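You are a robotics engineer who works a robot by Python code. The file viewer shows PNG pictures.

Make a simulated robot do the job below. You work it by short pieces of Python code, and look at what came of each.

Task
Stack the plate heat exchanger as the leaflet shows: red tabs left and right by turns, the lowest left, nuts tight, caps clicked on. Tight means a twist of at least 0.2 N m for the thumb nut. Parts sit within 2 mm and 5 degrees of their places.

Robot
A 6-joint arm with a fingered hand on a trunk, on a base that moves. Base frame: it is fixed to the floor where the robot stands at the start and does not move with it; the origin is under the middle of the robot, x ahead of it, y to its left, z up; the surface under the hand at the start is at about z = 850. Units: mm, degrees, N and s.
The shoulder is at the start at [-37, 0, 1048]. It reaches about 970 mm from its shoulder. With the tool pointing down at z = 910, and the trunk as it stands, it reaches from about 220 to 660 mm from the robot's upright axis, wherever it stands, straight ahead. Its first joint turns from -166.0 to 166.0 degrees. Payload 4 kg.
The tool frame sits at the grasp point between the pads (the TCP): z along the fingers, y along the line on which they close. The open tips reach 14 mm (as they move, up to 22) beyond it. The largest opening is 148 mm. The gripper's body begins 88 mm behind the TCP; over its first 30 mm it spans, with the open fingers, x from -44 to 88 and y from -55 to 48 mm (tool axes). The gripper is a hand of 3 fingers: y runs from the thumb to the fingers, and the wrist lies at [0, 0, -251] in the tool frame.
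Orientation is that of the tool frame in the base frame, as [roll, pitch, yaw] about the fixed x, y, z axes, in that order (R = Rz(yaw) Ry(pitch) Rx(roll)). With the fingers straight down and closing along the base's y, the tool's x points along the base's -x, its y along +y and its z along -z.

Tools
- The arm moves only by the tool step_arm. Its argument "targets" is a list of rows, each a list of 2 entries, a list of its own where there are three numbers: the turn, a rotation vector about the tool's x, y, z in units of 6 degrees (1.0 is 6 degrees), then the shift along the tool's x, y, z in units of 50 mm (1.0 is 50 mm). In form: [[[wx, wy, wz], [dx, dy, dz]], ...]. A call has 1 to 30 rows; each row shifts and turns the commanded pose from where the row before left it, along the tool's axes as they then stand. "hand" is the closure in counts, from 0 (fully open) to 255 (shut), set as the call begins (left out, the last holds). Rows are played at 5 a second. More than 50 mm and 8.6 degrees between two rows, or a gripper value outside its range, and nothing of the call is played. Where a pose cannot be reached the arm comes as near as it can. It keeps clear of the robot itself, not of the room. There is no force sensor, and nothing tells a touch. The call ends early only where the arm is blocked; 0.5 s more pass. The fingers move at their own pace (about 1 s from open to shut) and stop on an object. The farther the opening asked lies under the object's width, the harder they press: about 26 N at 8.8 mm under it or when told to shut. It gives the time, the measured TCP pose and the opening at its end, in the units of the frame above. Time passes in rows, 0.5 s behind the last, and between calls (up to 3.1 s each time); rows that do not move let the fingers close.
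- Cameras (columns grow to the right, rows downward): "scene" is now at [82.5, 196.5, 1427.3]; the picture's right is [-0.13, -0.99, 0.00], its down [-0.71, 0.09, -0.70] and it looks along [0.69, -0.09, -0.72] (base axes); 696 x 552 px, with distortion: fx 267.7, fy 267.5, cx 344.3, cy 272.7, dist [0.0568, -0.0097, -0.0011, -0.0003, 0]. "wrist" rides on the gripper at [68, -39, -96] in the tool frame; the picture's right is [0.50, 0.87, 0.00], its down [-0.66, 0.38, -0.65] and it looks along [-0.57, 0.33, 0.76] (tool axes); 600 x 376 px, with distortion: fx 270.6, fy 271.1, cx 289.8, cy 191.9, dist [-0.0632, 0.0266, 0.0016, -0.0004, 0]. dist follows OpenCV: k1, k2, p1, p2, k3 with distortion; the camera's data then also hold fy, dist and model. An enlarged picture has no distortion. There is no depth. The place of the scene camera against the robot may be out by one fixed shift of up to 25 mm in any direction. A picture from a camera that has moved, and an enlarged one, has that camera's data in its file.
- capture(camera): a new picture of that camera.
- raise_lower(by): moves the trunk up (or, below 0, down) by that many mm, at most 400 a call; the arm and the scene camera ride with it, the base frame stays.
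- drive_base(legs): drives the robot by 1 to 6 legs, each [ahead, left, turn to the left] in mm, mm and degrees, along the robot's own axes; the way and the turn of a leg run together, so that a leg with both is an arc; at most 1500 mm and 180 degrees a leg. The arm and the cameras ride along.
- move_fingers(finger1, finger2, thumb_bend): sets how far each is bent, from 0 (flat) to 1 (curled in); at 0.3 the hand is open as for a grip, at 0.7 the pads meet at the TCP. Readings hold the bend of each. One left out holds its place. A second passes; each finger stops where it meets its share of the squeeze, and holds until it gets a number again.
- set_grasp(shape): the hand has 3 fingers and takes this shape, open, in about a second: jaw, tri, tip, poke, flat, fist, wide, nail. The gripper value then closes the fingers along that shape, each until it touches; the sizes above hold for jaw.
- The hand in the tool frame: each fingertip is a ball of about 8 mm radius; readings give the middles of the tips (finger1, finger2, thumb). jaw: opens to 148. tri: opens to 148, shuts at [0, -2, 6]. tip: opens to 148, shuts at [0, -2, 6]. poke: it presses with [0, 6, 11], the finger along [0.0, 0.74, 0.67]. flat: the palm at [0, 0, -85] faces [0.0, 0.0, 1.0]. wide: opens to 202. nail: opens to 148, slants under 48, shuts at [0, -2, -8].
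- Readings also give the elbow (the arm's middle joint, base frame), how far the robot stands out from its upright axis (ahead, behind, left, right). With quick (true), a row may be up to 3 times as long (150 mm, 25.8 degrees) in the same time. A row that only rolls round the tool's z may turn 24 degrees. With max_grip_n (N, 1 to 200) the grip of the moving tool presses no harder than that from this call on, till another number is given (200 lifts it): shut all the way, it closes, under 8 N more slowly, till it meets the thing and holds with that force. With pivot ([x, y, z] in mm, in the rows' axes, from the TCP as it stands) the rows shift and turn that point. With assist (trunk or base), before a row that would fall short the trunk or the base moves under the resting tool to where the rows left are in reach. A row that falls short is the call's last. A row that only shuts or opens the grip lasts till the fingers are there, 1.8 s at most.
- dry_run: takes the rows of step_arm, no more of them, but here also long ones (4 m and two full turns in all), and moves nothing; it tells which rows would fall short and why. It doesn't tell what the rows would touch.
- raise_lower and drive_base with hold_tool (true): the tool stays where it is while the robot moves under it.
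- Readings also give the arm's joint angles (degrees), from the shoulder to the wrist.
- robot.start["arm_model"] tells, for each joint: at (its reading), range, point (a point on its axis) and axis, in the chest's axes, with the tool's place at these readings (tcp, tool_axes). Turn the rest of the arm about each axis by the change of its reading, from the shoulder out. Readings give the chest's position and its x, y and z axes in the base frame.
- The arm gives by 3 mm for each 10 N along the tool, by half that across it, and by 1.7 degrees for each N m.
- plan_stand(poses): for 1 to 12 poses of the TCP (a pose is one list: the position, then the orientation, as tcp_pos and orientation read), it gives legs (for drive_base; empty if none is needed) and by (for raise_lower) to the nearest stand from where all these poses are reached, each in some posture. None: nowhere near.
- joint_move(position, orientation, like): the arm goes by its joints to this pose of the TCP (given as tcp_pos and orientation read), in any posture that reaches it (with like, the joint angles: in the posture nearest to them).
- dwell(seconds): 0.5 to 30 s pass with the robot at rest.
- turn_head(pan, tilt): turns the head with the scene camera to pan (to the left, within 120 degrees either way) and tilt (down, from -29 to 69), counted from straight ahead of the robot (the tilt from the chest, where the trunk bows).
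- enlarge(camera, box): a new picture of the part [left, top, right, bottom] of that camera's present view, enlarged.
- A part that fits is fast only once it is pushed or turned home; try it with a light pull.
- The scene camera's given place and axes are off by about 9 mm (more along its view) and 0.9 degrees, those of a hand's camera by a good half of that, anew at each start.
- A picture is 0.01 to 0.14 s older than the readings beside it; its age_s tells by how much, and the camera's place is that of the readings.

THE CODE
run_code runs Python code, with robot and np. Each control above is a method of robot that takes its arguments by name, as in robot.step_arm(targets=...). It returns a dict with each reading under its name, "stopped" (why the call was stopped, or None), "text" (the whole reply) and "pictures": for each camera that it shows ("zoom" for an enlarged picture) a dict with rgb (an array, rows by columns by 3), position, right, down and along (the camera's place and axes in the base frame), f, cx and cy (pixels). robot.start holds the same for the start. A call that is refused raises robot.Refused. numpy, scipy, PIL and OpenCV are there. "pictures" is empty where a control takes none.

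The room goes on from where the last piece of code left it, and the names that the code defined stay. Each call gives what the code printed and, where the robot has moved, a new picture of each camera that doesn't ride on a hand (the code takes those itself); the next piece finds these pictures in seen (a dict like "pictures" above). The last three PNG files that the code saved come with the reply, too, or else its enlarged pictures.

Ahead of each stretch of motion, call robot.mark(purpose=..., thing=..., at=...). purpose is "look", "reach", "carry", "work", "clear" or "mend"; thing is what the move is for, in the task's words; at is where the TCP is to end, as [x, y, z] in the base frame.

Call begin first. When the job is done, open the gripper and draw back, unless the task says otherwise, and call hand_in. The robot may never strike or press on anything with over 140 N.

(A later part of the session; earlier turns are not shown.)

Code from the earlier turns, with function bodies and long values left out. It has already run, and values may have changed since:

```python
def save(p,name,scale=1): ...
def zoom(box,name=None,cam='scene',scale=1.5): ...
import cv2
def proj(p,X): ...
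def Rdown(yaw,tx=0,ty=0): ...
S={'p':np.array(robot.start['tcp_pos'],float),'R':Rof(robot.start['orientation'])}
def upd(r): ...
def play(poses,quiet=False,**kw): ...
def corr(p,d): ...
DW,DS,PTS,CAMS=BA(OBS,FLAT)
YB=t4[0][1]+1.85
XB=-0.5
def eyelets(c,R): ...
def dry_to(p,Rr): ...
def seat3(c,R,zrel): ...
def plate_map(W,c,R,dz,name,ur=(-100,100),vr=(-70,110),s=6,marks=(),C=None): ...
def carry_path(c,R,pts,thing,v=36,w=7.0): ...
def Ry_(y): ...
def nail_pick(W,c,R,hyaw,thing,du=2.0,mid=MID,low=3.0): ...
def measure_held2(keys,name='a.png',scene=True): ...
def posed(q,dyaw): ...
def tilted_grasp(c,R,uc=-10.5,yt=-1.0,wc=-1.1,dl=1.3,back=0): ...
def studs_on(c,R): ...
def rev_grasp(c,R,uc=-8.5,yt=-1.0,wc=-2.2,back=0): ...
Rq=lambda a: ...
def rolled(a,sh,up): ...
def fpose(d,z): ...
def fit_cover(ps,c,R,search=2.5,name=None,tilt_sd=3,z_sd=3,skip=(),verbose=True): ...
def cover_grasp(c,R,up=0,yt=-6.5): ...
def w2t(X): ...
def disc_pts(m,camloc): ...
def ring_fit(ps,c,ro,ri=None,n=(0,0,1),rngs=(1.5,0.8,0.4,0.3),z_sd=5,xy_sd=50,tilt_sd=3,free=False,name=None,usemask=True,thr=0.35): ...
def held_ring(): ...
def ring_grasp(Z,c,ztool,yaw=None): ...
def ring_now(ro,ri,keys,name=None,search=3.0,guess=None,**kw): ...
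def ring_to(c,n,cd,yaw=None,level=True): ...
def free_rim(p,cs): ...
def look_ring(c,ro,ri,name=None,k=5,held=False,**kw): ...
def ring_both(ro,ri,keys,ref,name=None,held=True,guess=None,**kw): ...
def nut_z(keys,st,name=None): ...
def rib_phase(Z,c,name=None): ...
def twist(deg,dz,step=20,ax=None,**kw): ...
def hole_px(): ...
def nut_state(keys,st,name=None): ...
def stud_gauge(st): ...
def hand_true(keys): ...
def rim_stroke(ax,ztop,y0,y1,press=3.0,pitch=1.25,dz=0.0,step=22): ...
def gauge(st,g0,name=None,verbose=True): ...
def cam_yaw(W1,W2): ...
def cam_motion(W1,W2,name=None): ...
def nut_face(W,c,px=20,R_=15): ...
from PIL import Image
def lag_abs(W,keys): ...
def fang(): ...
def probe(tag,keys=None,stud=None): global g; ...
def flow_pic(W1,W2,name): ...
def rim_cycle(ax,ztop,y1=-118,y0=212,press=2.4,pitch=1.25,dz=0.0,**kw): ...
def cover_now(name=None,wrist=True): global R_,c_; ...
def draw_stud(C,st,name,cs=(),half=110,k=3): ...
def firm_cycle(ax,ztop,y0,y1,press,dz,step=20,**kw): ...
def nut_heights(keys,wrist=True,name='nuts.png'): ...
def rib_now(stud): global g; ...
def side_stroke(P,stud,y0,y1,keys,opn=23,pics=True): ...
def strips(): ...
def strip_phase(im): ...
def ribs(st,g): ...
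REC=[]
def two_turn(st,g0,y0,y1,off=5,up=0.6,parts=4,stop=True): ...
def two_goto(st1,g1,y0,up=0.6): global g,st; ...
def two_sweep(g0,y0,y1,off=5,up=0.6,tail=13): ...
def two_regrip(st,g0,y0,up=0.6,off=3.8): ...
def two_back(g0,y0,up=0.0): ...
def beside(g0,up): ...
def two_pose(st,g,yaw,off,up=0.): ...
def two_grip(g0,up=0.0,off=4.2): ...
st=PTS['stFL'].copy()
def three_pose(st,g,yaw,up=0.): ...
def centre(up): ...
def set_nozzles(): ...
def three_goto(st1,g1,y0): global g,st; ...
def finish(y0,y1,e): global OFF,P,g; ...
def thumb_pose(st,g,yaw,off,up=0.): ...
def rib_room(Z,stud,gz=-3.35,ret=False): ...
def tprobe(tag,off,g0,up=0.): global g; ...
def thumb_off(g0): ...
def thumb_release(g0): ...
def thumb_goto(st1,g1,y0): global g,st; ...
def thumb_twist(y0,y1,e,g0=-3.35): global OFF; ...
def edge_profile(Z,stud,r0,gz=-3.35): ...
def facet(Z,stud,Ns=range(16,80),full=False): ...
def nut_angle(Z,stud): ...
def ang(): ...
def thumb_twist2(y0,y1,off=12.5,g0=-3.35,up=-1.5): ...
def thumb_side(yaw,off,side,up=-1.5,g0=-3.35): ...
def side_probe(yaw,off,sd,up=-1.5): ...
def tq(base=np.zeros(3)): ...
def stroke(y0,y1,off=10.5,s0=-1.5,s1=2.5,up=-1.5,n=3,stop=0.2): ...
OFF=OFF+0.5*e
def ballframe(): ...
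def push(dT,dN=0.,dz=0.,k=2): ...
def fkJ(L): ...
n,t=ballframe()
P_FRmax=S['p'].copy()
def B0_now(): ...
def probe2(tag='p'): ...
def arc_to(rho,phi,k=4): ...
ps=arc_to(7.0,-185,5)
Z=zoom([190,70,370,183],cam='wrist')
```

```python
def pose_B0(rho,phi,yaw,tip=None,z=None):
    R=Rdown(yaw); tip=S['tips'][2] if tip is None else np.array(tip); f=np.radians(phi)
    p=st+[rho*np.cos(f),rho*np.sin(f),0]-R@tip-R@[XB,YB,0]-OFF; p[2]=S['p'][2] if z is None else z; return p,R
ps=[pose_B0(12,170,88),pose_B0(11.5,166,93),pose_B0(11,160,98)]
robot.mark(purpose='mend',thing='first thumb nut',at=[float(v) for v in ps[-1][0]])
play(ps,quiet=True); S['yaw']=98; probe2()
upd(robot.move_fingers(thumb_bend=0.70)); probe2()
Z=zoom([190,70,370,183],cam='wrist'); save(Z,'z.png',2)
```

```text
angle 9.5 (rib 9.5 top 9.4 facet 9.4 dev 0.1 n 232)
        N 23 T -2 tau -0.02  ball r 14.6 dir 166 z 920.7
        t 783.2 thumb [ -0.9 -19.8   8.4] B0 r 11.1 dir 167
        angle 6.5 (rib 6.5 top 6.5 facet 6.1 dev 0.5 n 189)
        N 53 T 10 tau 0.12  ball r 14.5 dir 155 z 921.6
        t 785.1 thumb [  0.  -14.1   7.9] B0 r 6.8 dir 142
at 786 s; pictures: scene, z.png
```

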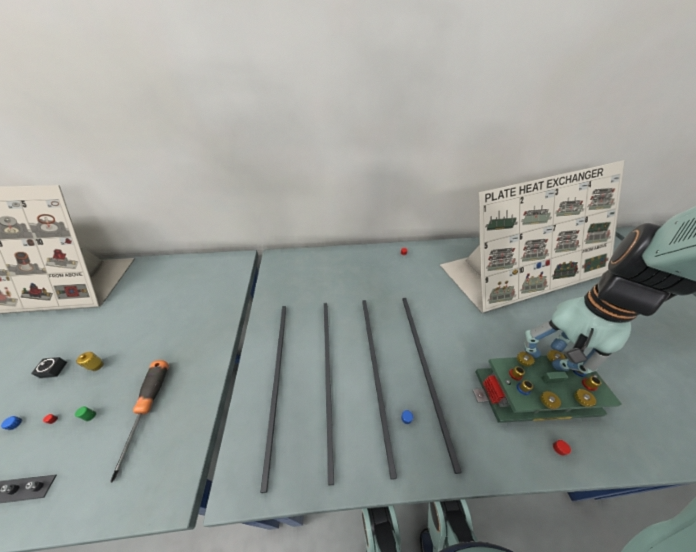

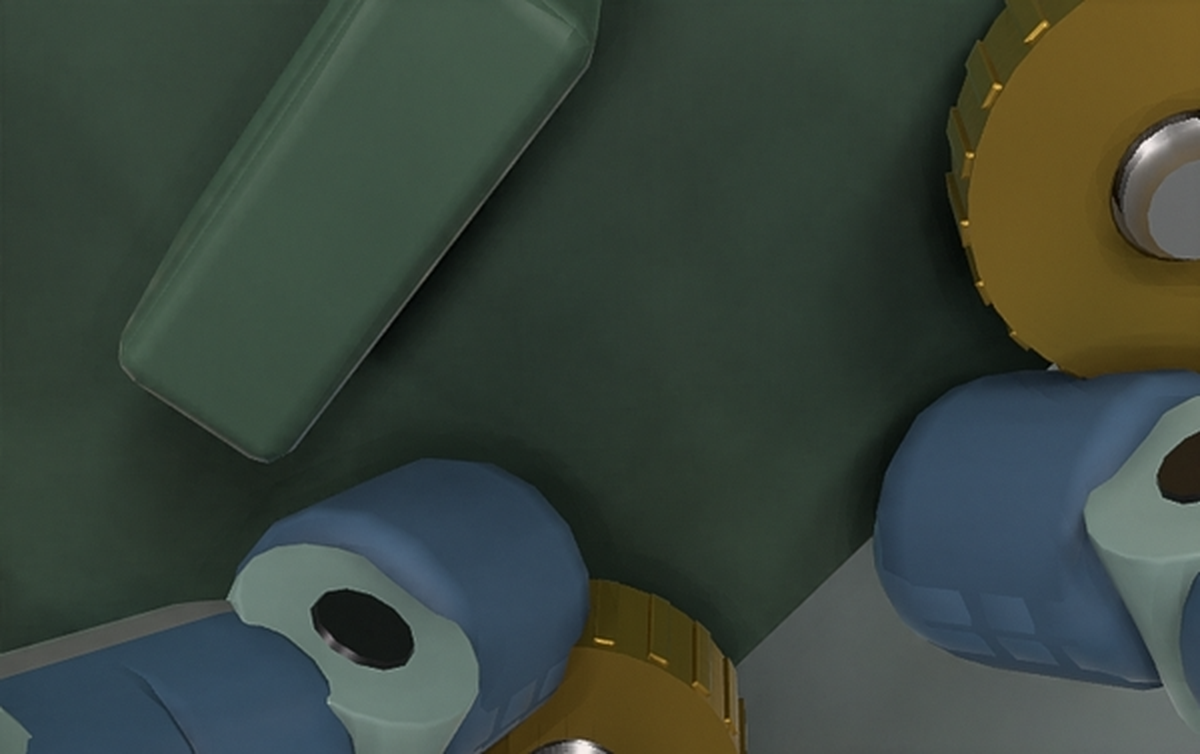

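```python
robot.mark(purpose='mend',thing='first thumb nut',at=[float(v) for v in thumb_side(107,5,0,0)[0]])
upd(robot.move_fingers(thumb_bend=0.60)); 
p0=S['p'].copy(); p1=thumb_side(107,5,0,0)[0]
play([((p0+p1)/2,Rdown(103)),(p1,Rdown(107))],quiet=True); S['yaw']=107; probe2()
robot.mark(purpose='work',thing='first thumb nut',at=[float(v) for v in P_FRmax])
upd(robot.move_fingers(thumb_bend=0.70)); probe2()
play([thumb_side(101,10,0.4,-1),thumb_side(95,10.5,0.8,-1)],quiet=True); S['yaw']=95; probe2()
```

```text
angle 15.4 (rib 15.4 top 15.5 facet 4.2 dev -0.1 n 528)
        N 4 T 3 tau 0.03  ball r 22.8 dir -161 z 922.4
        t 788.6 thumb [ -0.4 -27.3   5.6] B0 r 22.3 dir -162
        angle 6.3 (rib 6.3 top 6.4 facet 6.5 dev -0.1 n 391)
        N 39 T 8 tau 0.09  ball r 13.7 dir -158 z 921.0
        t 789.8 thumb [  0.5 -12.9   8. ] B0 r 7.9 dir -167
        angle 6.4 (rib 6.4 top 6.6 facet 6.5 dev -0.0 n 384)
        N 50 T 19 tau 0.22  ball r 13.9 dir -157 z 920.4
        t 791.0 thumb [ -0.1 -17.6  10.2] B0 r 7.1 dir 179
at 792 s; pictures: scene, 7774_zoom.png, 7775_zoom.png, 7776_zoom.png
```

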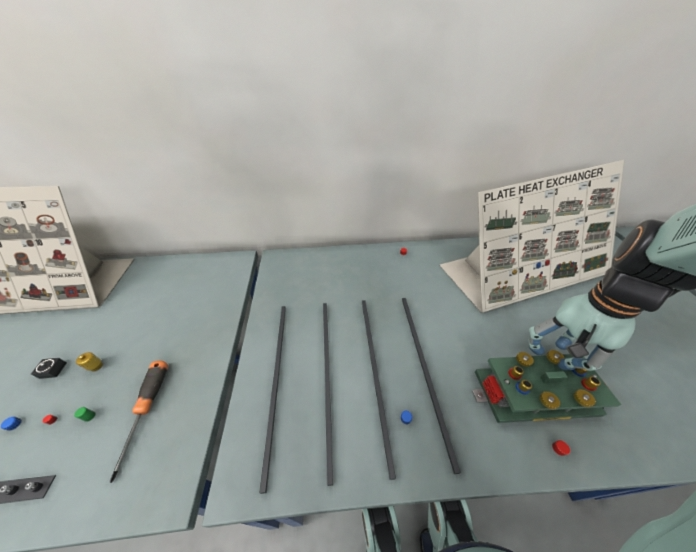

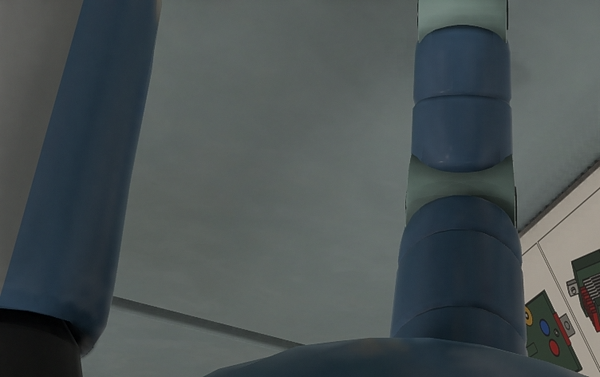

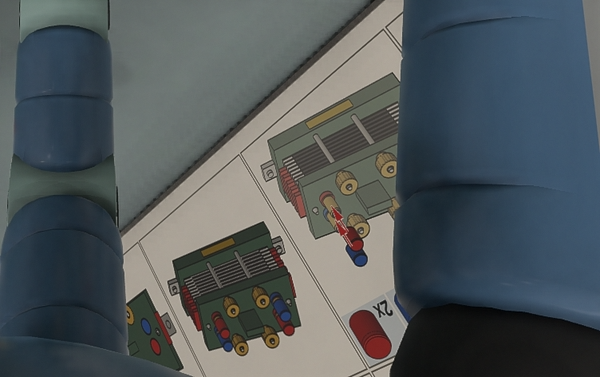

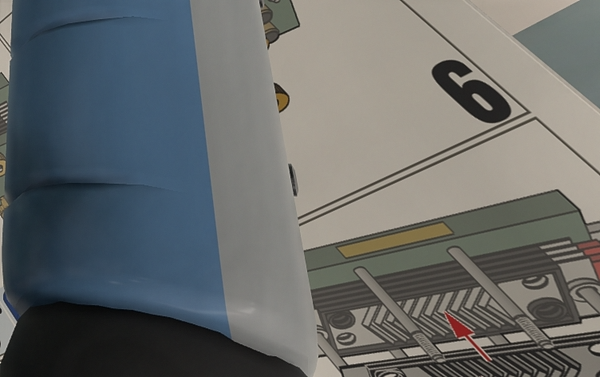

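```python
n,t=ballframe(); robot.mark(purpose='work',thing='first thumb nut',at=[float(v) for v in thumb_side(87,10.5,6.5,-1)[0]])
play([thumb_side(92,10.5,2.5,-1),thumb_side(89,10.5,4.5,-1),thumb_side(87,10.5,6.5,-1),thumb_side(87,10.5,6.5,-1)],quiet=True); S['yaw']=87; a,T=probe2()
def pushq(dT,dN=0.,k=2):
    n,t=ballframe(); p0=S['p'].copy(); d=t*dT-n*dN
    play([(p0+d*(i+1)/k,S['R']) for i in range(k)],quiet=True); return probe2()
if T<0.45: a,T=pushq(1.5)
P_FRmax=S['p'].copy()
a,T=pushq(-(T/0.0115*0.15-1.5),-1.5)
for i in range(5):
    if abs((a-6.4+9)%18-9)>1.0 or T<-0.10: break
    a,T=pushq(-1.0,0,1)
Z=zoom([190,70,370,183],cam='wrist'); save(Z,'z.png',2)
```

```text
angle 6.3 (rib 6.3 top 6.5 facet 6.2 dev 0.2 n 321)
        N 63 T 55 tau 0.63  ball r 13.8 dir -162 z 922.3
        t 793.0 thumb [ -0.3 -17.5   8.5] B0 r 9.4 dir 135
        angle 6.3 (rib 6.3 top 6.7 facet 6.0 dev 0.3 n 336)
        N 55 T 13 tau 0.15  ball r 14.2 dir -159 z 921.8
        t 793.6 thumb [ -0.3 -17.8   8.8] B0 r 6.3 dir -177
        angle 6.5 (rib 6.5 top 6.8 facet 5.9 dev 0.6 n 350)
        N 57 T 10 tau 0.11  ball r 14.5 dir -154 z 921.9
        t 794.2 thumb [ -0.3 -17.8   8.8] B0 r 6.1 dir -168
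        angle 6.6 (rib 6.6 top 6.8 facet 6.3 dev 0.3 n 381)
        N 56 T 4 tau 0.05  ball r 14.4 dir -152 z 921.3
        t 794.9 thumb [ -0.4 -17.9   9. ] B0 r 6.1 dir -158
        angle 9.2 (rib 9.2 top 9.5 facet 9.1 dev 0.1 n 416)
        N 54 T 2 tau 0.03  ball r 14.1 dir -145 z 921.6
        t 795.5 thumb [ -0.4 -17.9   9. ] B0 r 6.1 dir -149
at 796 s; pictures: scene, z.png
```

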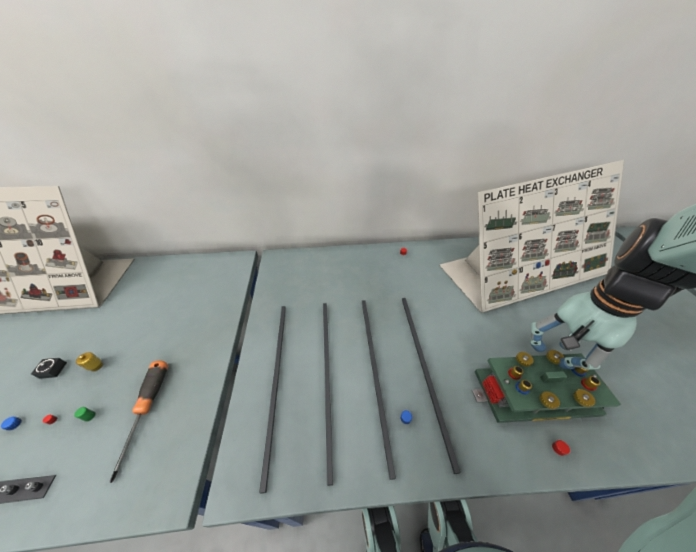

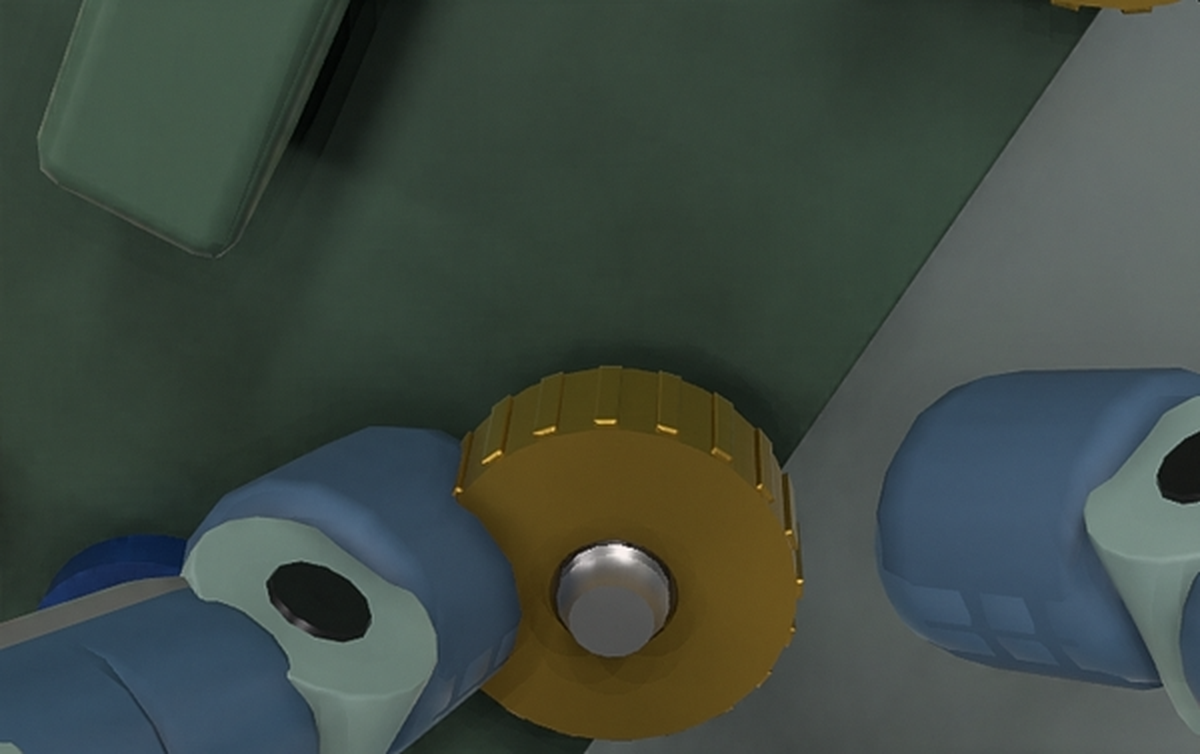

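```python
probe2(); probe2(); print(gauge(st,-3.3))
```

```text
angle 9.2 (rib 9.2 top 9.5 facet 9.0 dev 0.2 n 414)
        N 54 T 2 tau 0.03  ball r 14.1 dir -145 z 921.6
        t 795.5 thumb [ -0.4 -17.9   9. ] B0 r 6.1 dir -149
        angle 9.2 (rib 9.2 top 9.5 facet 9.0 dev 0.2 n 405)
        N 54 T 2 tau 0.03  ball r 14.1 dir -145 z 921.6
        t 795.5 thumb [ -0.4 -17.9   9. ] B0 r 6.1 dir -149
  gauge -5.11 (8/17, stud 0.8) stud in tool [11.9 -8.5  0.1] yaw cmd 87.0 cam 86.59 ribs in hand 0.0 in room 3.3 tips [[23.9, 14.1, 5.3], [-23.9, 13.7, 5.9], [-0.4, -17.9, 9.0]]
-5.111545929779254
at 796 s; pictures: 7916_zoom.png, 7917_zoom.png, 7919_zoom.png
```

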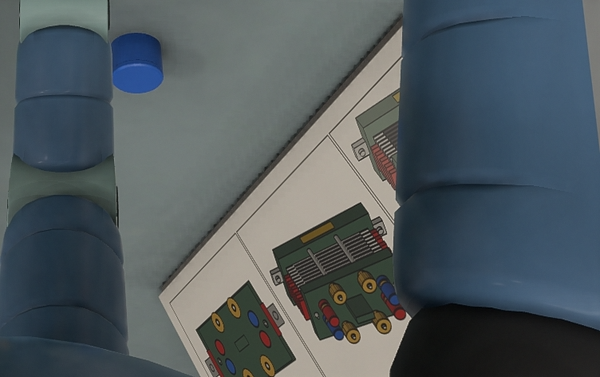

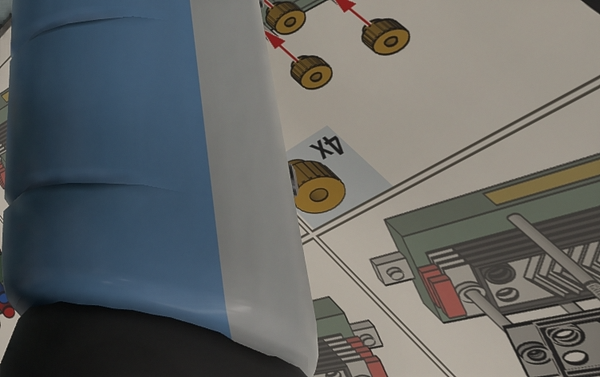

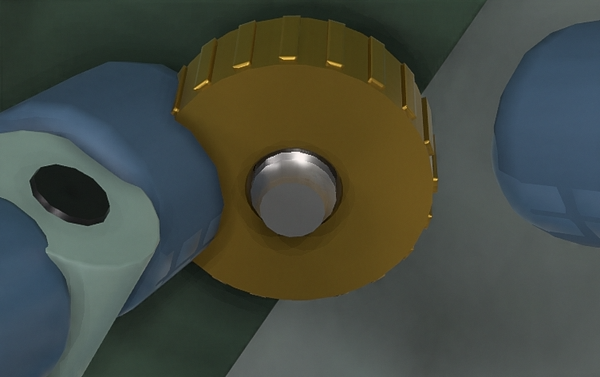

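```python
robot.mark(purpose='work',thing='first thumb nut',at=[float(v) for v in thumb_side(87,10.0,5.5,-1)[0]])
p0=S['p'].copy(); p1,R1=thumb_side(87,10.0,5.5,-1)
play([(p0+(p1-p0)*f,R1) for f in (0.35,0.7,1,1)],quiet=True); probe2()
robot.mark(purpose='clear',thing='first thumb nut',at=[float(v) for v in thumb_side(87,0,0,0)[0]])
play([thumb_side(87,7,2,-0.5),thumb_side(87,3,0.5,0),thumb_side(87,0,0,0)],quiet=True)
upd(robot.move_fingers(thumb_bend=0.612)); e=tprobe('free',0,-3.35); ang(); print(gauge(st,-3.4))
```

```text
angle 6.6 (rib 6.6 top 6.7 facet 5.8 dev 0.8 n 341)
        N 55 T 53 tau 0.61  ball r 15.0 dir -166 z 921.0
        t 796.8 thumb [  0.1 -18.9   9.8] B0 r 10.5 dir 145
free   yaw 87 give out 0.0 lag -0.1 up -0.0 (read -0.3 1.3 -0.8) twist cam -0.78 read -0.8 room 6.6 thumb [ -0.5 -24.9   5.4]
        angle 6.6 (rib 6.6 top 6.7 facet 6.5 dev 0.1 n 480)
  gauge -3.42 (35/49, stud 0.8) stud in tool [-0.3  0.1 -0.3] yaw cmd 87.0 cam 86.28 ribs in hand 0.7 in room 6.5 tips [[23.9, 14.1, 5.3], [-23.9, 13.7, 5.9], [-0.5, -24.9, 5.4]]
-3.4247316190121637
at 799 s; pictures: scene, 7959_zoom.png, 7960_zoom.png, 7962_zoom.png
```

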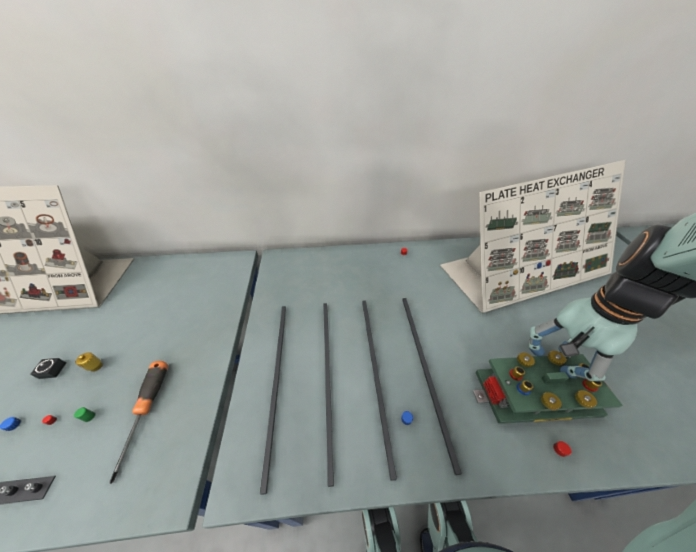

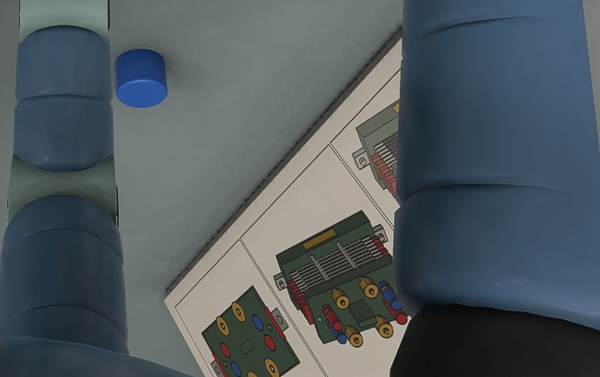

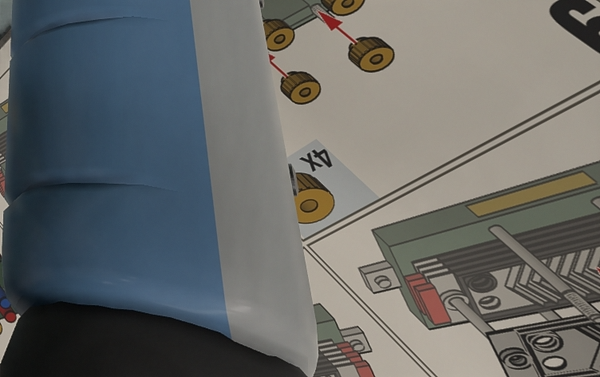

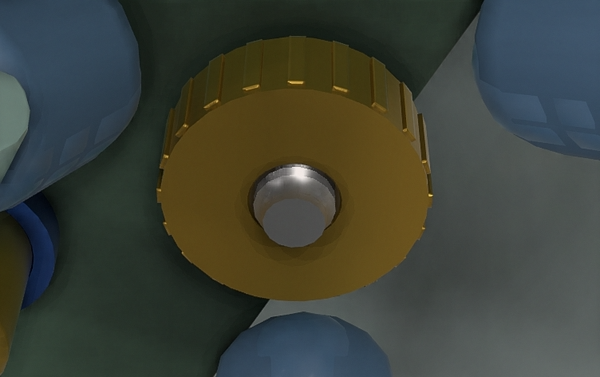

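```python
robot.mark(purpose='reach',thing='fourth thumb nut',at=[float(v) for v in thumb_pose(PTS['stNR'],-3.35,-92,0)[0]])
e=thumb_goto(PTS['stNR'],-3.35,-92); a=ang(); print(e,S['r']['joint angles'])
save(REC[-1]['W'],'w_now.png',0.6)
```

```text
above  yaw -92 give out 1.7 lag -0.2 up 0.6 (read 0.4 0.2 1.3) twist cam -0.19 read -0.6 room 3.1 thumb [ -0.2 -24.1   6.9]
        angle 21.1 (rib 3.1 top 3.3 facet 10.0 dev -0.1 n 494)
[ 1.7  -0.24  0.57] [49.3, -1.6, 0.0, 131.8, 11.6, 43.4, 125.3]
at 802 s; pictures: scene, w_now.png
```

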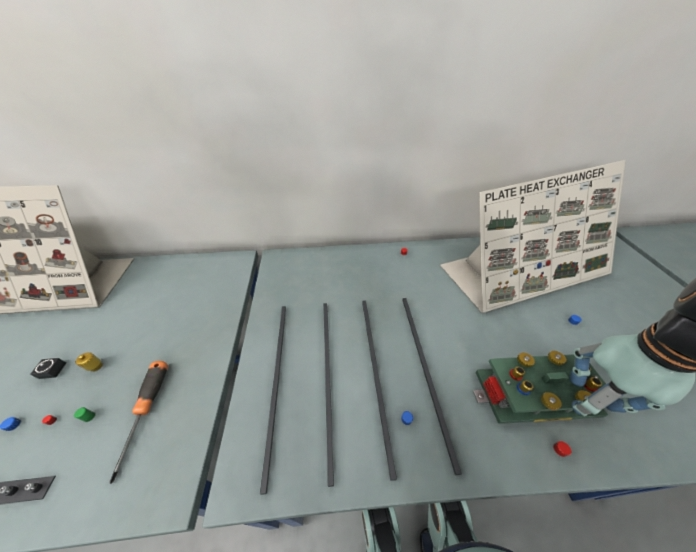

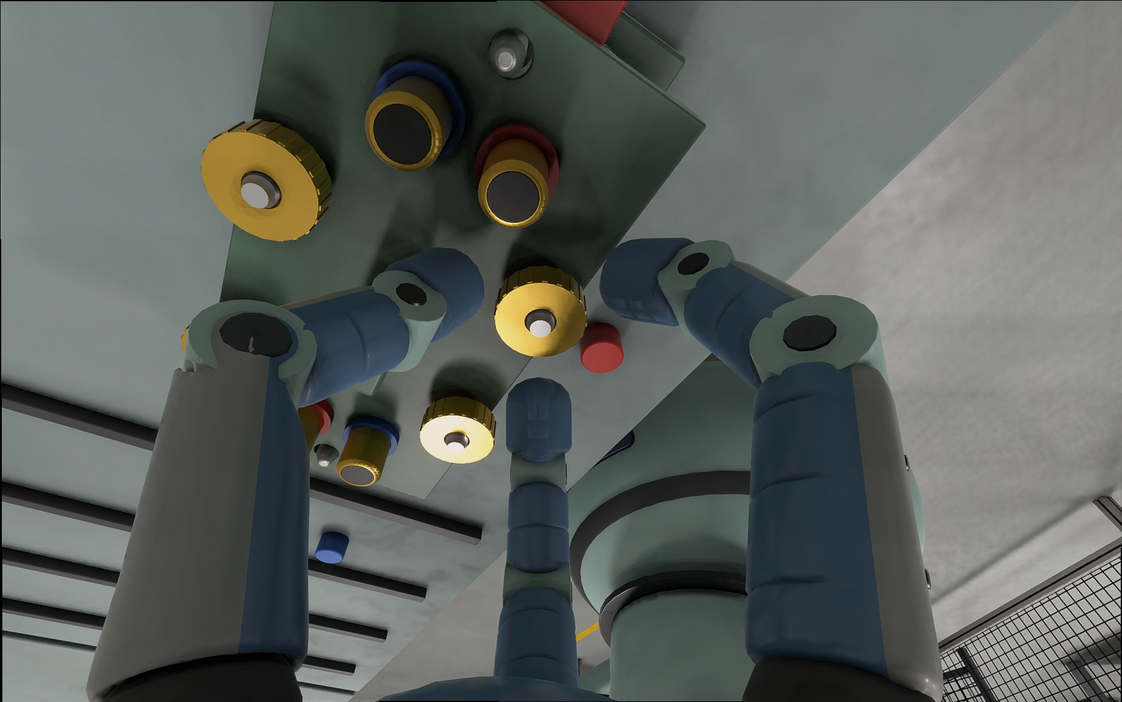

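```python
for i,a in enumerate(REC):
    k=min(['stFL','stFR','stNL','stNR'],key=lambda k:np.linalg.norm(PTS[k][:2]-a['p'][:2]))
    if k in('stNR','stNL') and 'Z' in a and i>len(REC)-75:
        try:
            o=nut_angle(a['Z'],PTS[k]); print(i,k,a['tag'],'%.1f (rib %.1f dev %.1f n %d)'%(o['ang'],o['rib'],o['dev'],o['n']))
        except Exception as ex: print(i,ex)
def look_nut(k,cam='wrist'):
    p0=robot.capture(camera='wrist')['pictures']['wrist']; uv=proj(corr(p0,DW),PTS[k]+[0,0,-5.3]); w,h=100,376/6
    x0=np.clip(uv[0]-w/2,0,600-w); y0=np.clip(uv[1]-h/2,0,376-h); Z=zoom([x0,y0,x0+w,y0+h],cam='wrist'); o=nut_angle(Z,PTS[k]); print(k,uv.round(0),{k:round(float(v),2) for k,v in o.items()}); return Z
for k in('stFR','stNL'):
    try: look_nut(k)
    except Exception as ex: print(k,ex)
```

```text
54 stNR end 16.0 (rib 16.0 dev 0.1 n 213)
55 stNR free 17.8 (rib 17.8 dev 0.0 n 532)
56 stNR shut 22.1 (rib 4.1 dev 0.0 n 331)
57 stNR push 20.4 (rib 2.4 dev 0.2 n 337)
58 stNR turn 16.1 (rib 16.1 dev 0.2 n 347)
59 stNR turn 14.2 (rib 4.3 dev -0.6 n 302)
60 stNR turn 15.9 (rib 15.9 dev 0.4 n 376)
61 stNR turn 16.2 (rib 16.2 dev 0.2 n 434)
62 stNR turn 15.6 (rib 15.6 dev 0.2 n 436)
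63 stNR free 16.3 (rib 16.3 dev 0.1 n 553)
64 stNL above 73.7 (rib 1.7 dev -0.2 n 543)
65 stNL shut 81.5 (rib 9.5 dev -0.3 n 367)
66 stNL turn 67.5 (rib 6.7 dev -0.8 n 375)
67 stNL turn 62.4 (rib 8.4 dev -0.4 n 313)
68 stNL turn 62.9 (rib 8.9 dev 0.1 n 406)
69 stNL turn 63.0 (rib 9.0 dev 0.3 n 426)
70 stNL back 62.7 (rib 8.7 dev -0.0 n 346)
71 stNL back 62.7 (rib 8.7 dev -0.1 n 359)
72 stNL back 62.9 (rib 8.9 dev 0.1 n 334)
73 stNL turn 63.1 (rib 9.1 dev 0.4 n 428)
74 stNL free 62.7 (rib 8.7 dev -0.1 n 528)
125 stNR above 21.1 (rib 3.1 dev -0.1 n 494)
stFR [134.  90.] {'rib': 6.32, 'top': 5.78, 'ang': 6.32, 'n': 548.0, 'amp': 0.03, 'dev': -0.16, 'ph': 6.48}
stNL [242. 231.] {'rib': 10.04, 'top': 9.47, 'ang': 64.04, 'n': 122.0, 'amp': 0.03, 'dev': 0.09, 'ph': 7.71}
at 802 s; pictures: 7986_zoom.png, 7988_zoom.png
```

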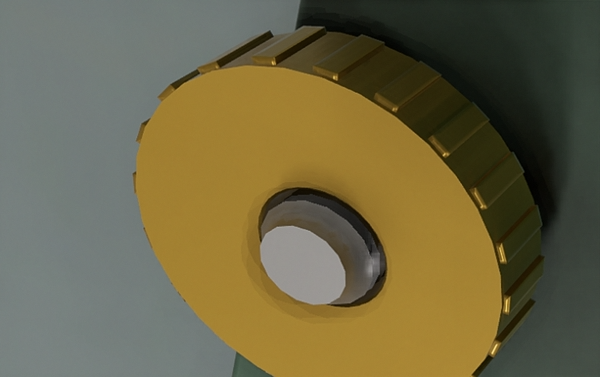

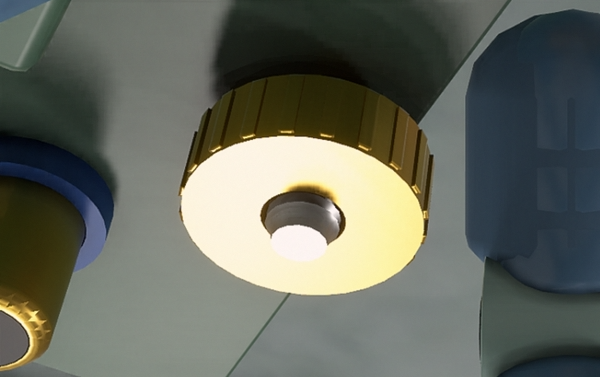

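```python
OFF=OFF+0.5*e
def tighten(y0,dy=-14,side=6.0,off=10.0):
    play([thumb_side(y0,0,0,4),thumb_side(y0,1,0,0.5),thumb_side(y0-1,4,0.5,0)],quiet=True); S['yaw']=y0-1; S['off']=off
    upd(robot.move_fingers(thumb_bend=0.70)); probe2('shut')
    play([thumb_side(y0+dy*0.4,off-1,1.5,-1),thumb_side(y0+dy*0.7,off,3,-1),thumb_side(y0+dy,off,side-1.5,-1),thumb_side(y0+dy,off,side,-1)],quiet=True); S['yaw']=y0+dy; S['side']=side
    return probe2('twist')
robot.mark(purpose='work',thing='fourth thumb nut',at=[float(v) for v in thumb_side(-106,10,6,-1)[0]])
a,T=tighten(-92)
Z=zoom([190,70,370,183],cam='wrist'); save(Z,'z.png',2)
```

```text
angle 15.8 (rib 15.8 top 15.1 facet 4.7 dev -0.1 n 280)
        N 39 T -4 tau -0.05  ball r 13.9 dir -12 z 921.7
        t 804.9 thumb [  0.2 -12.    7.3] B0 r 8.0 dir -8
        angle 48.6 (rib 15.8 top 12.6 facet 4.1 dev -0.5 n 121)
        N 61 T 22 tau 0.25  ball r 14.1 dir -68 z 923.2
        t 806.2 thumb [ -0.1 -10.4   5.7] B0 r 5.9 dir -102
at 806 s; pictures: scene, z.png
```

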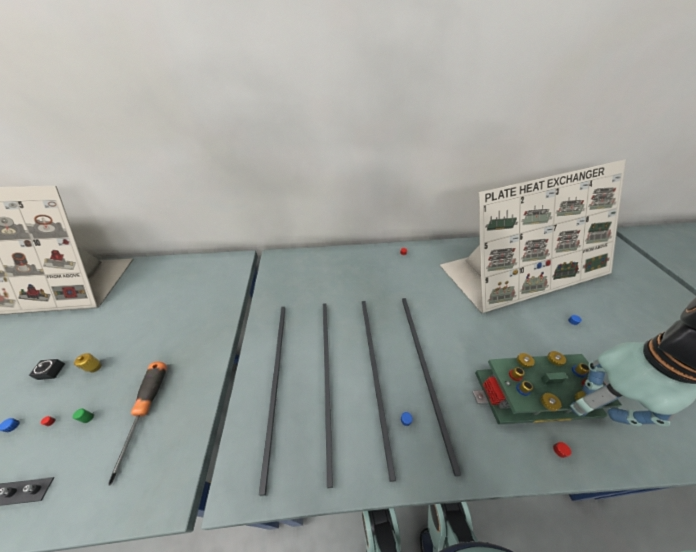

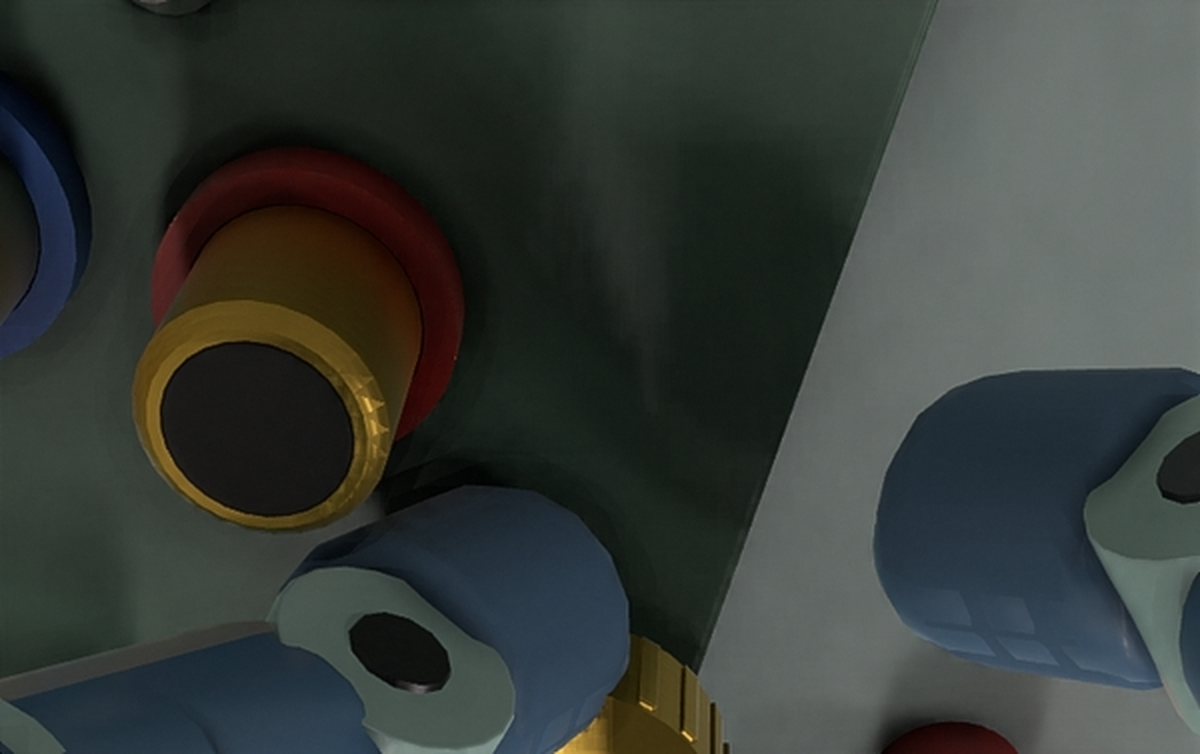

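```python
p0=robot.capture(camera='wrist')['pictures']['wrist']; uv=proj(corr(p0,DW),st+[0,0,-5.3]); print(uv)
ims=[]
for w in (100,120):
    h=w*376/600; Z=zoom([uv[0]-w/2,uv[1]-h/2,uv[0]+w/2,uv[1]+h/2],cam='wrist'); o=nut_angle(Z,st); print({k:round(float(v),2) for k,v in o.items()}); ims.append(Z)
def draw_ribs(Z,stud,phase):
    im,c,az=edge_profile(Z,stud,13); C=corr(Z,DW); k=2; img=cv2.resize(Z['rgb'],None,fx=k,fy=k,interpolation=cv2.INTER_CUBIC).copy()
    for a in phase+18*np.arange(20):
        u=proj(C,c+[13.2*np.cos(np.radians(a)),13.2*np.sin(np.radians(a)),-1.0]); cv2.circle(img,(int((u[0]+.5)*k),int((u[1]+.5)*k)),2,(255,0,0),-1)
    return img
Image.fromarray(np.vstack([draw_ribs(ims[0],st,15.8),draw_ribs(REC[-2]['Z'],st,15.8)])).save('cmp.png')
```

```text
[269.91 189.88]
{'rib': 15.82, 'top': 12.7, 'ang': nan, 'n': 96.0, 'amp': 0.0, 'dev': nan, 'ph': nan}
{'rib': 15.83, 'top': 12.8, 'ang': 48.8, 'n': 127.0, 'amp': 0.02, 'dev': 0.85, 'ph': 2.95}
at 806 s; pictures: cmp.png
```

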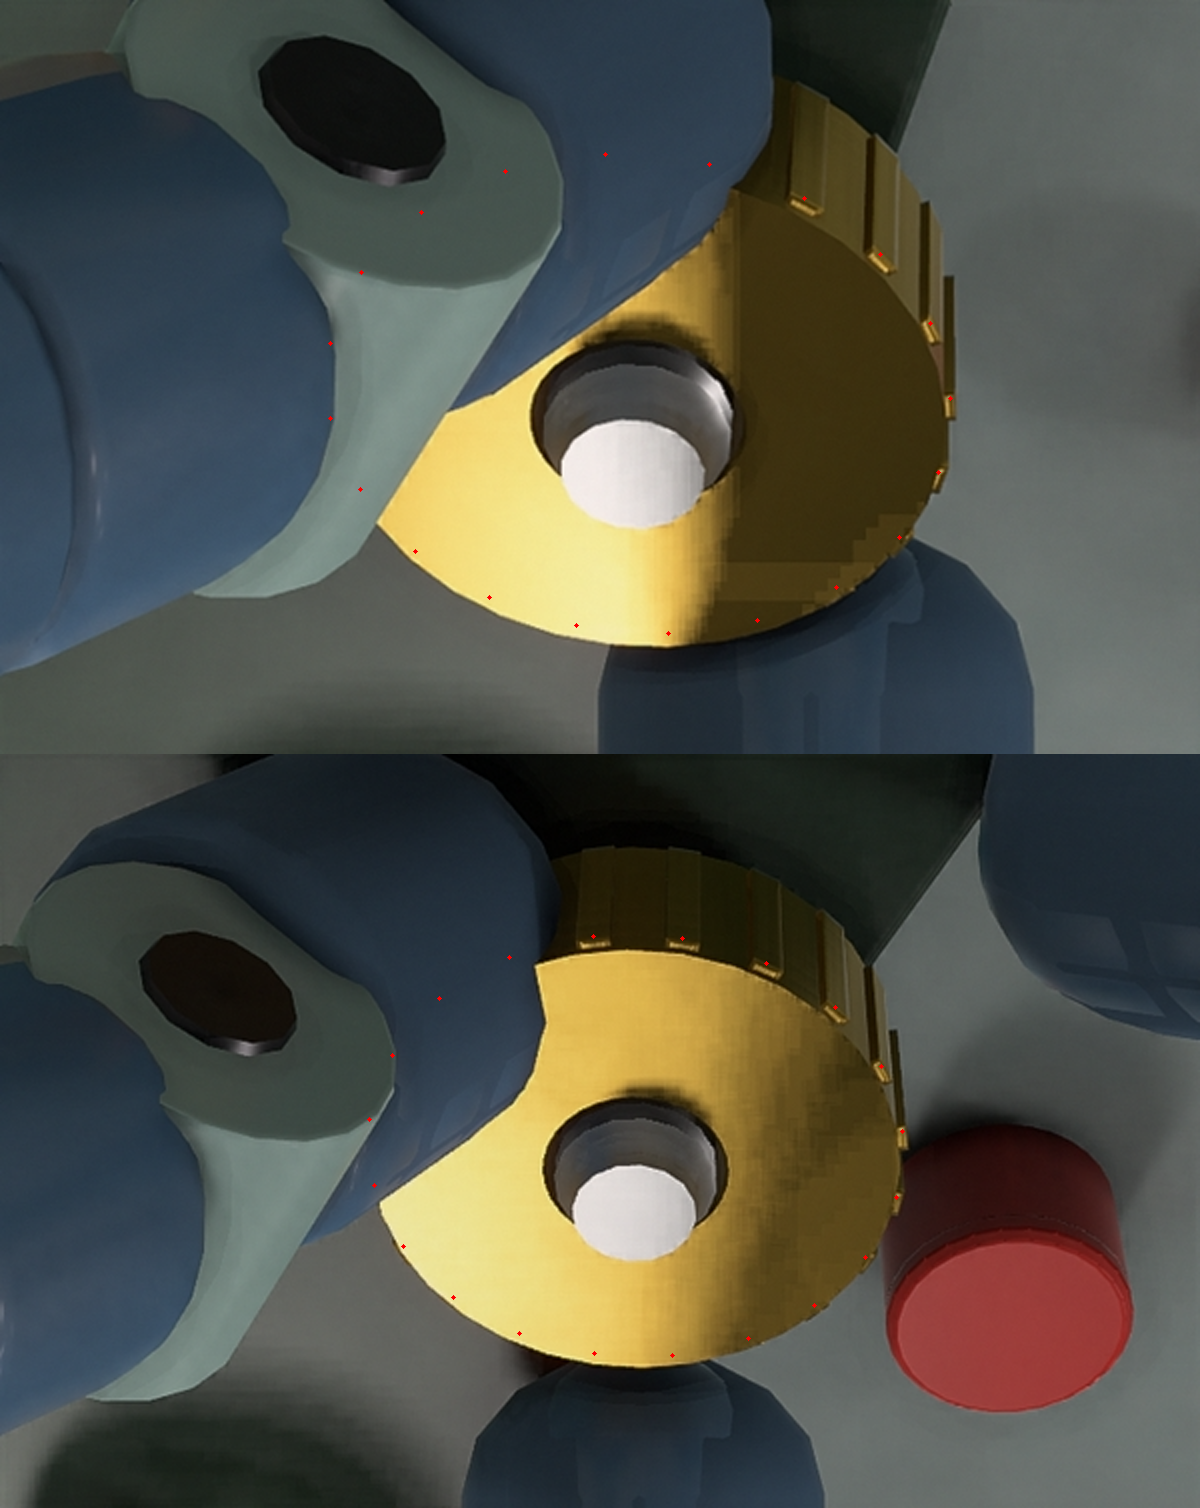

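```python
robot.mark(purpose='mend',thing='fourth thumb nut',at=[float(v) for v in thumb_side(-86,5,0,0)[0]])
upd(robot.move_fingers(thumb_bend=0.60))
p0=S['p'].copy(); p1=thumb_side(-86,5,0,0)[0]
play([(p0+(p1-p0)*f,Rdown(-106+20*f)) for f in (0.35,0.7,1)],quiet=True); S['yaw']=-86; S['off']=5; probe2('open')
```

```text
angle 35.0 (rib 17.0 top 17.2 facet 1.4 dev -0.2 n 541)
        N 0 T -6 tau -0.07  ball r 22.6 dir 3 z 923.0
        t 808.6 thumb [ -0.4 -27.5   6.2] B0 r 22.5 dir 5
at 809 s; pictures: scene, 8053_zoom.png, 8054_zoom.png, 8055_zoom.png
```

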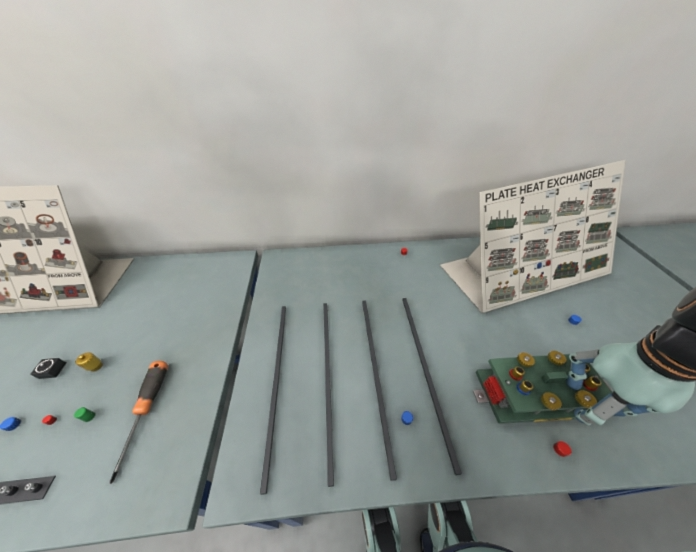

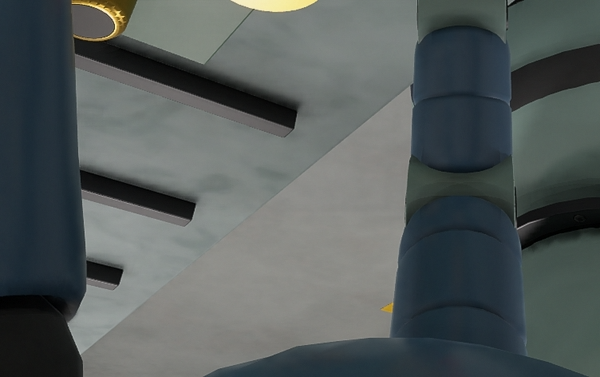

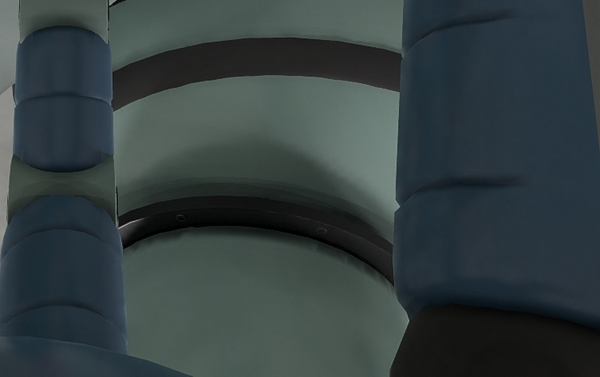

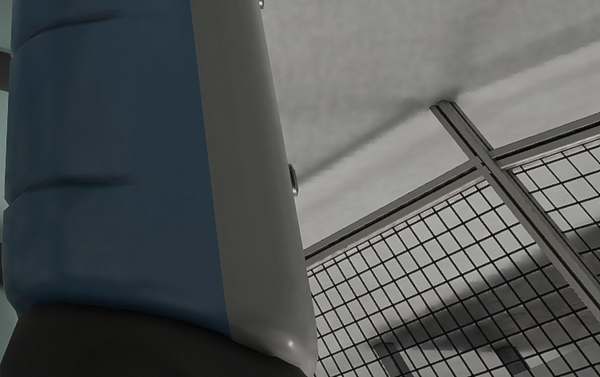

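```python
robot.mark(purpose='work',thing='fourth thumb nut',at=[float(v) for v in thumb_side(-118,13,6,-2.5)[0]])
play([thumb_side(-86,7,0,-1.2)],quiet=True)
upd(robot.move_fingers(thumb_bend=0.68)); probe2('shut')
play([thumb_side(-92,11,0,-2),thumb_side(-99,12.5,0.3,-2.5),thumb_side(-106,13,0.6,-2.5),thumb_side(-112,13,0.8,-2.5),thumb_side(-118,13,1,-2.5)],quiet=True); S['yaw']=-118; S['off']=13; a,T=probe2('turn')
for sd in (3.5,5.5):
    n,t=ballframe(); d0=np.degrees(np.arctan2(n[1],n[0]))
    play([thumb_side(-118,13,sd-1,-2.5),thumb_side(-118,13,sd,-2.5)],quiet=True); S['side']=sd; a,T=probe2('push')
    n,t=ballframe(); d1=np.degrees(np.arctan2(n[1],n[0]))
    if T>0.5 or d0-d1>12: break
Z=zoom([190,90,370,203],cam='wrist'); save(Z,'z.png',2)
```

```text
angle 21.4 (rib 3.4 top 2.7 facet 10.0 dev 0.1 n 335)
        N 38 T -7 tau -0.08  ball r 13.8 dir -5 z 921.6
        t 810.4 thumb [  0.2 -15.2   7.6] B0 r 8.2 dir 3
        angle 50.2 (rib 16.2 top 14.2 facet 4.5 dev 0.7 n 433)
        N 39 T 17 tau 0.19  ball r 12.7 dir -11 z 921.5
        t 811.8 thumb [ -0.6 -20.3   8.2] B0 r 7.3 dir -31
        angle 16.1 (rib 16.1 top 14.2 facet 4.7 dev 0.1 n 433)
        N 36 T 33 tau 0.38  ball r 12.7 dir -22 z 920.9
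        t 818.1 thumb [  0.7 -20.7   9.3] B0 r 8.8 dir -57
        angle 50.0 (rib 16.1 top 14.0 facet 4.5 dev 0.6 n 430)
        N 37 T 45 tau 0.52  ball r 12.8 dir -24 z 920.9
        t 818.8 thumb [  0.7 -20.7   9.3] B0 r 9.9 dir -67
at 819 s; pictures: scene, z.png
```

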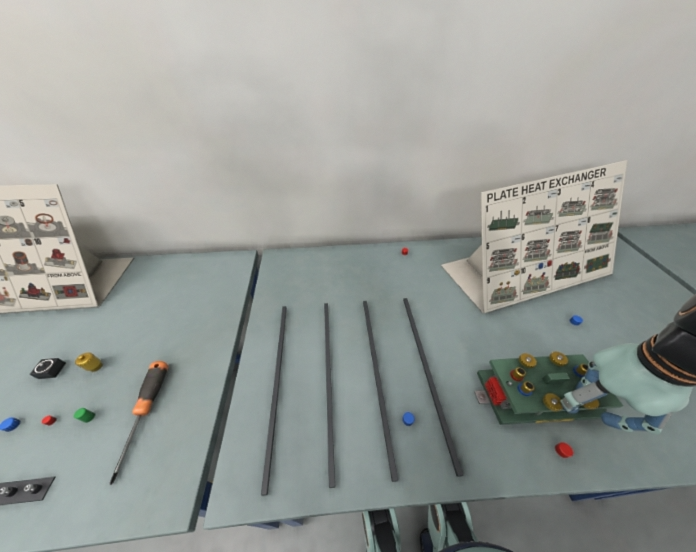

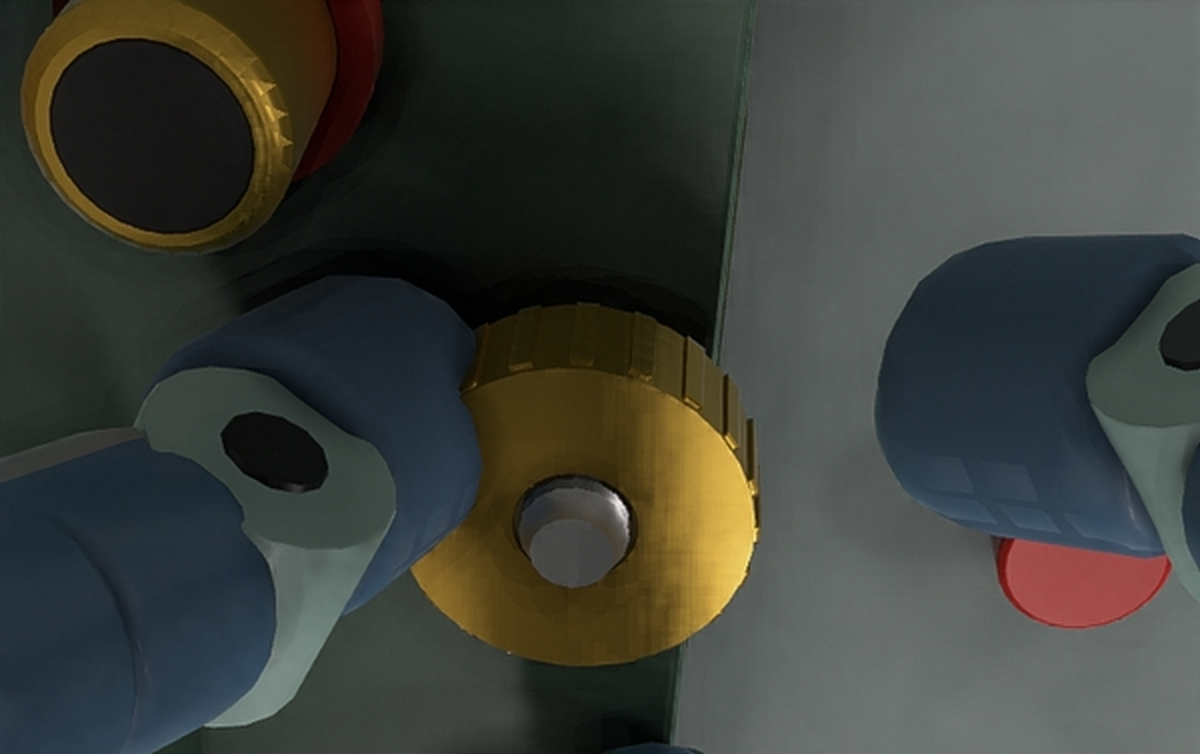

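```python
robot.mark(purpose='clear',thing='fourth thumb nut',at=[float(v) for v in thumb_side(-110,1,2.5,0)[0]])
play([thumb_side(-116,9,3.5,-1.5),thumb_side(-113,4.5,2.5,-0.5),thumb_side(-110,1,2.5,0)],quiet=True); S['yaw']=-110; S['off']=1
upd(robot.move_fingers(thumb_bend=0.612)); a,T=probe2('free')
try: look_nut('stFR')
except Exception as ex: print(ex)
```

```text
angle 22.5 (rib 4.5 top 4.0 facet 11.2 dev 0.1 n 535)
        N 4 T -11 tau -0.13  ball r 25.5 dir -30 z 922.4
        t 821.2 thumb [  0.  -25.8   6. ] B0 r 24.9 dir -26
stFR [111. 154.] {'rib': 6.41, 'top': 5.74, 'ang': 6.41, 'n': 438.0, 'amp': 0.03, 'dev': 0.24, 'ph': 6.17}
at 821 s; pictures: scene, 8159_zoom.png, 8160_zoom.png, 8162_zoom.png
```

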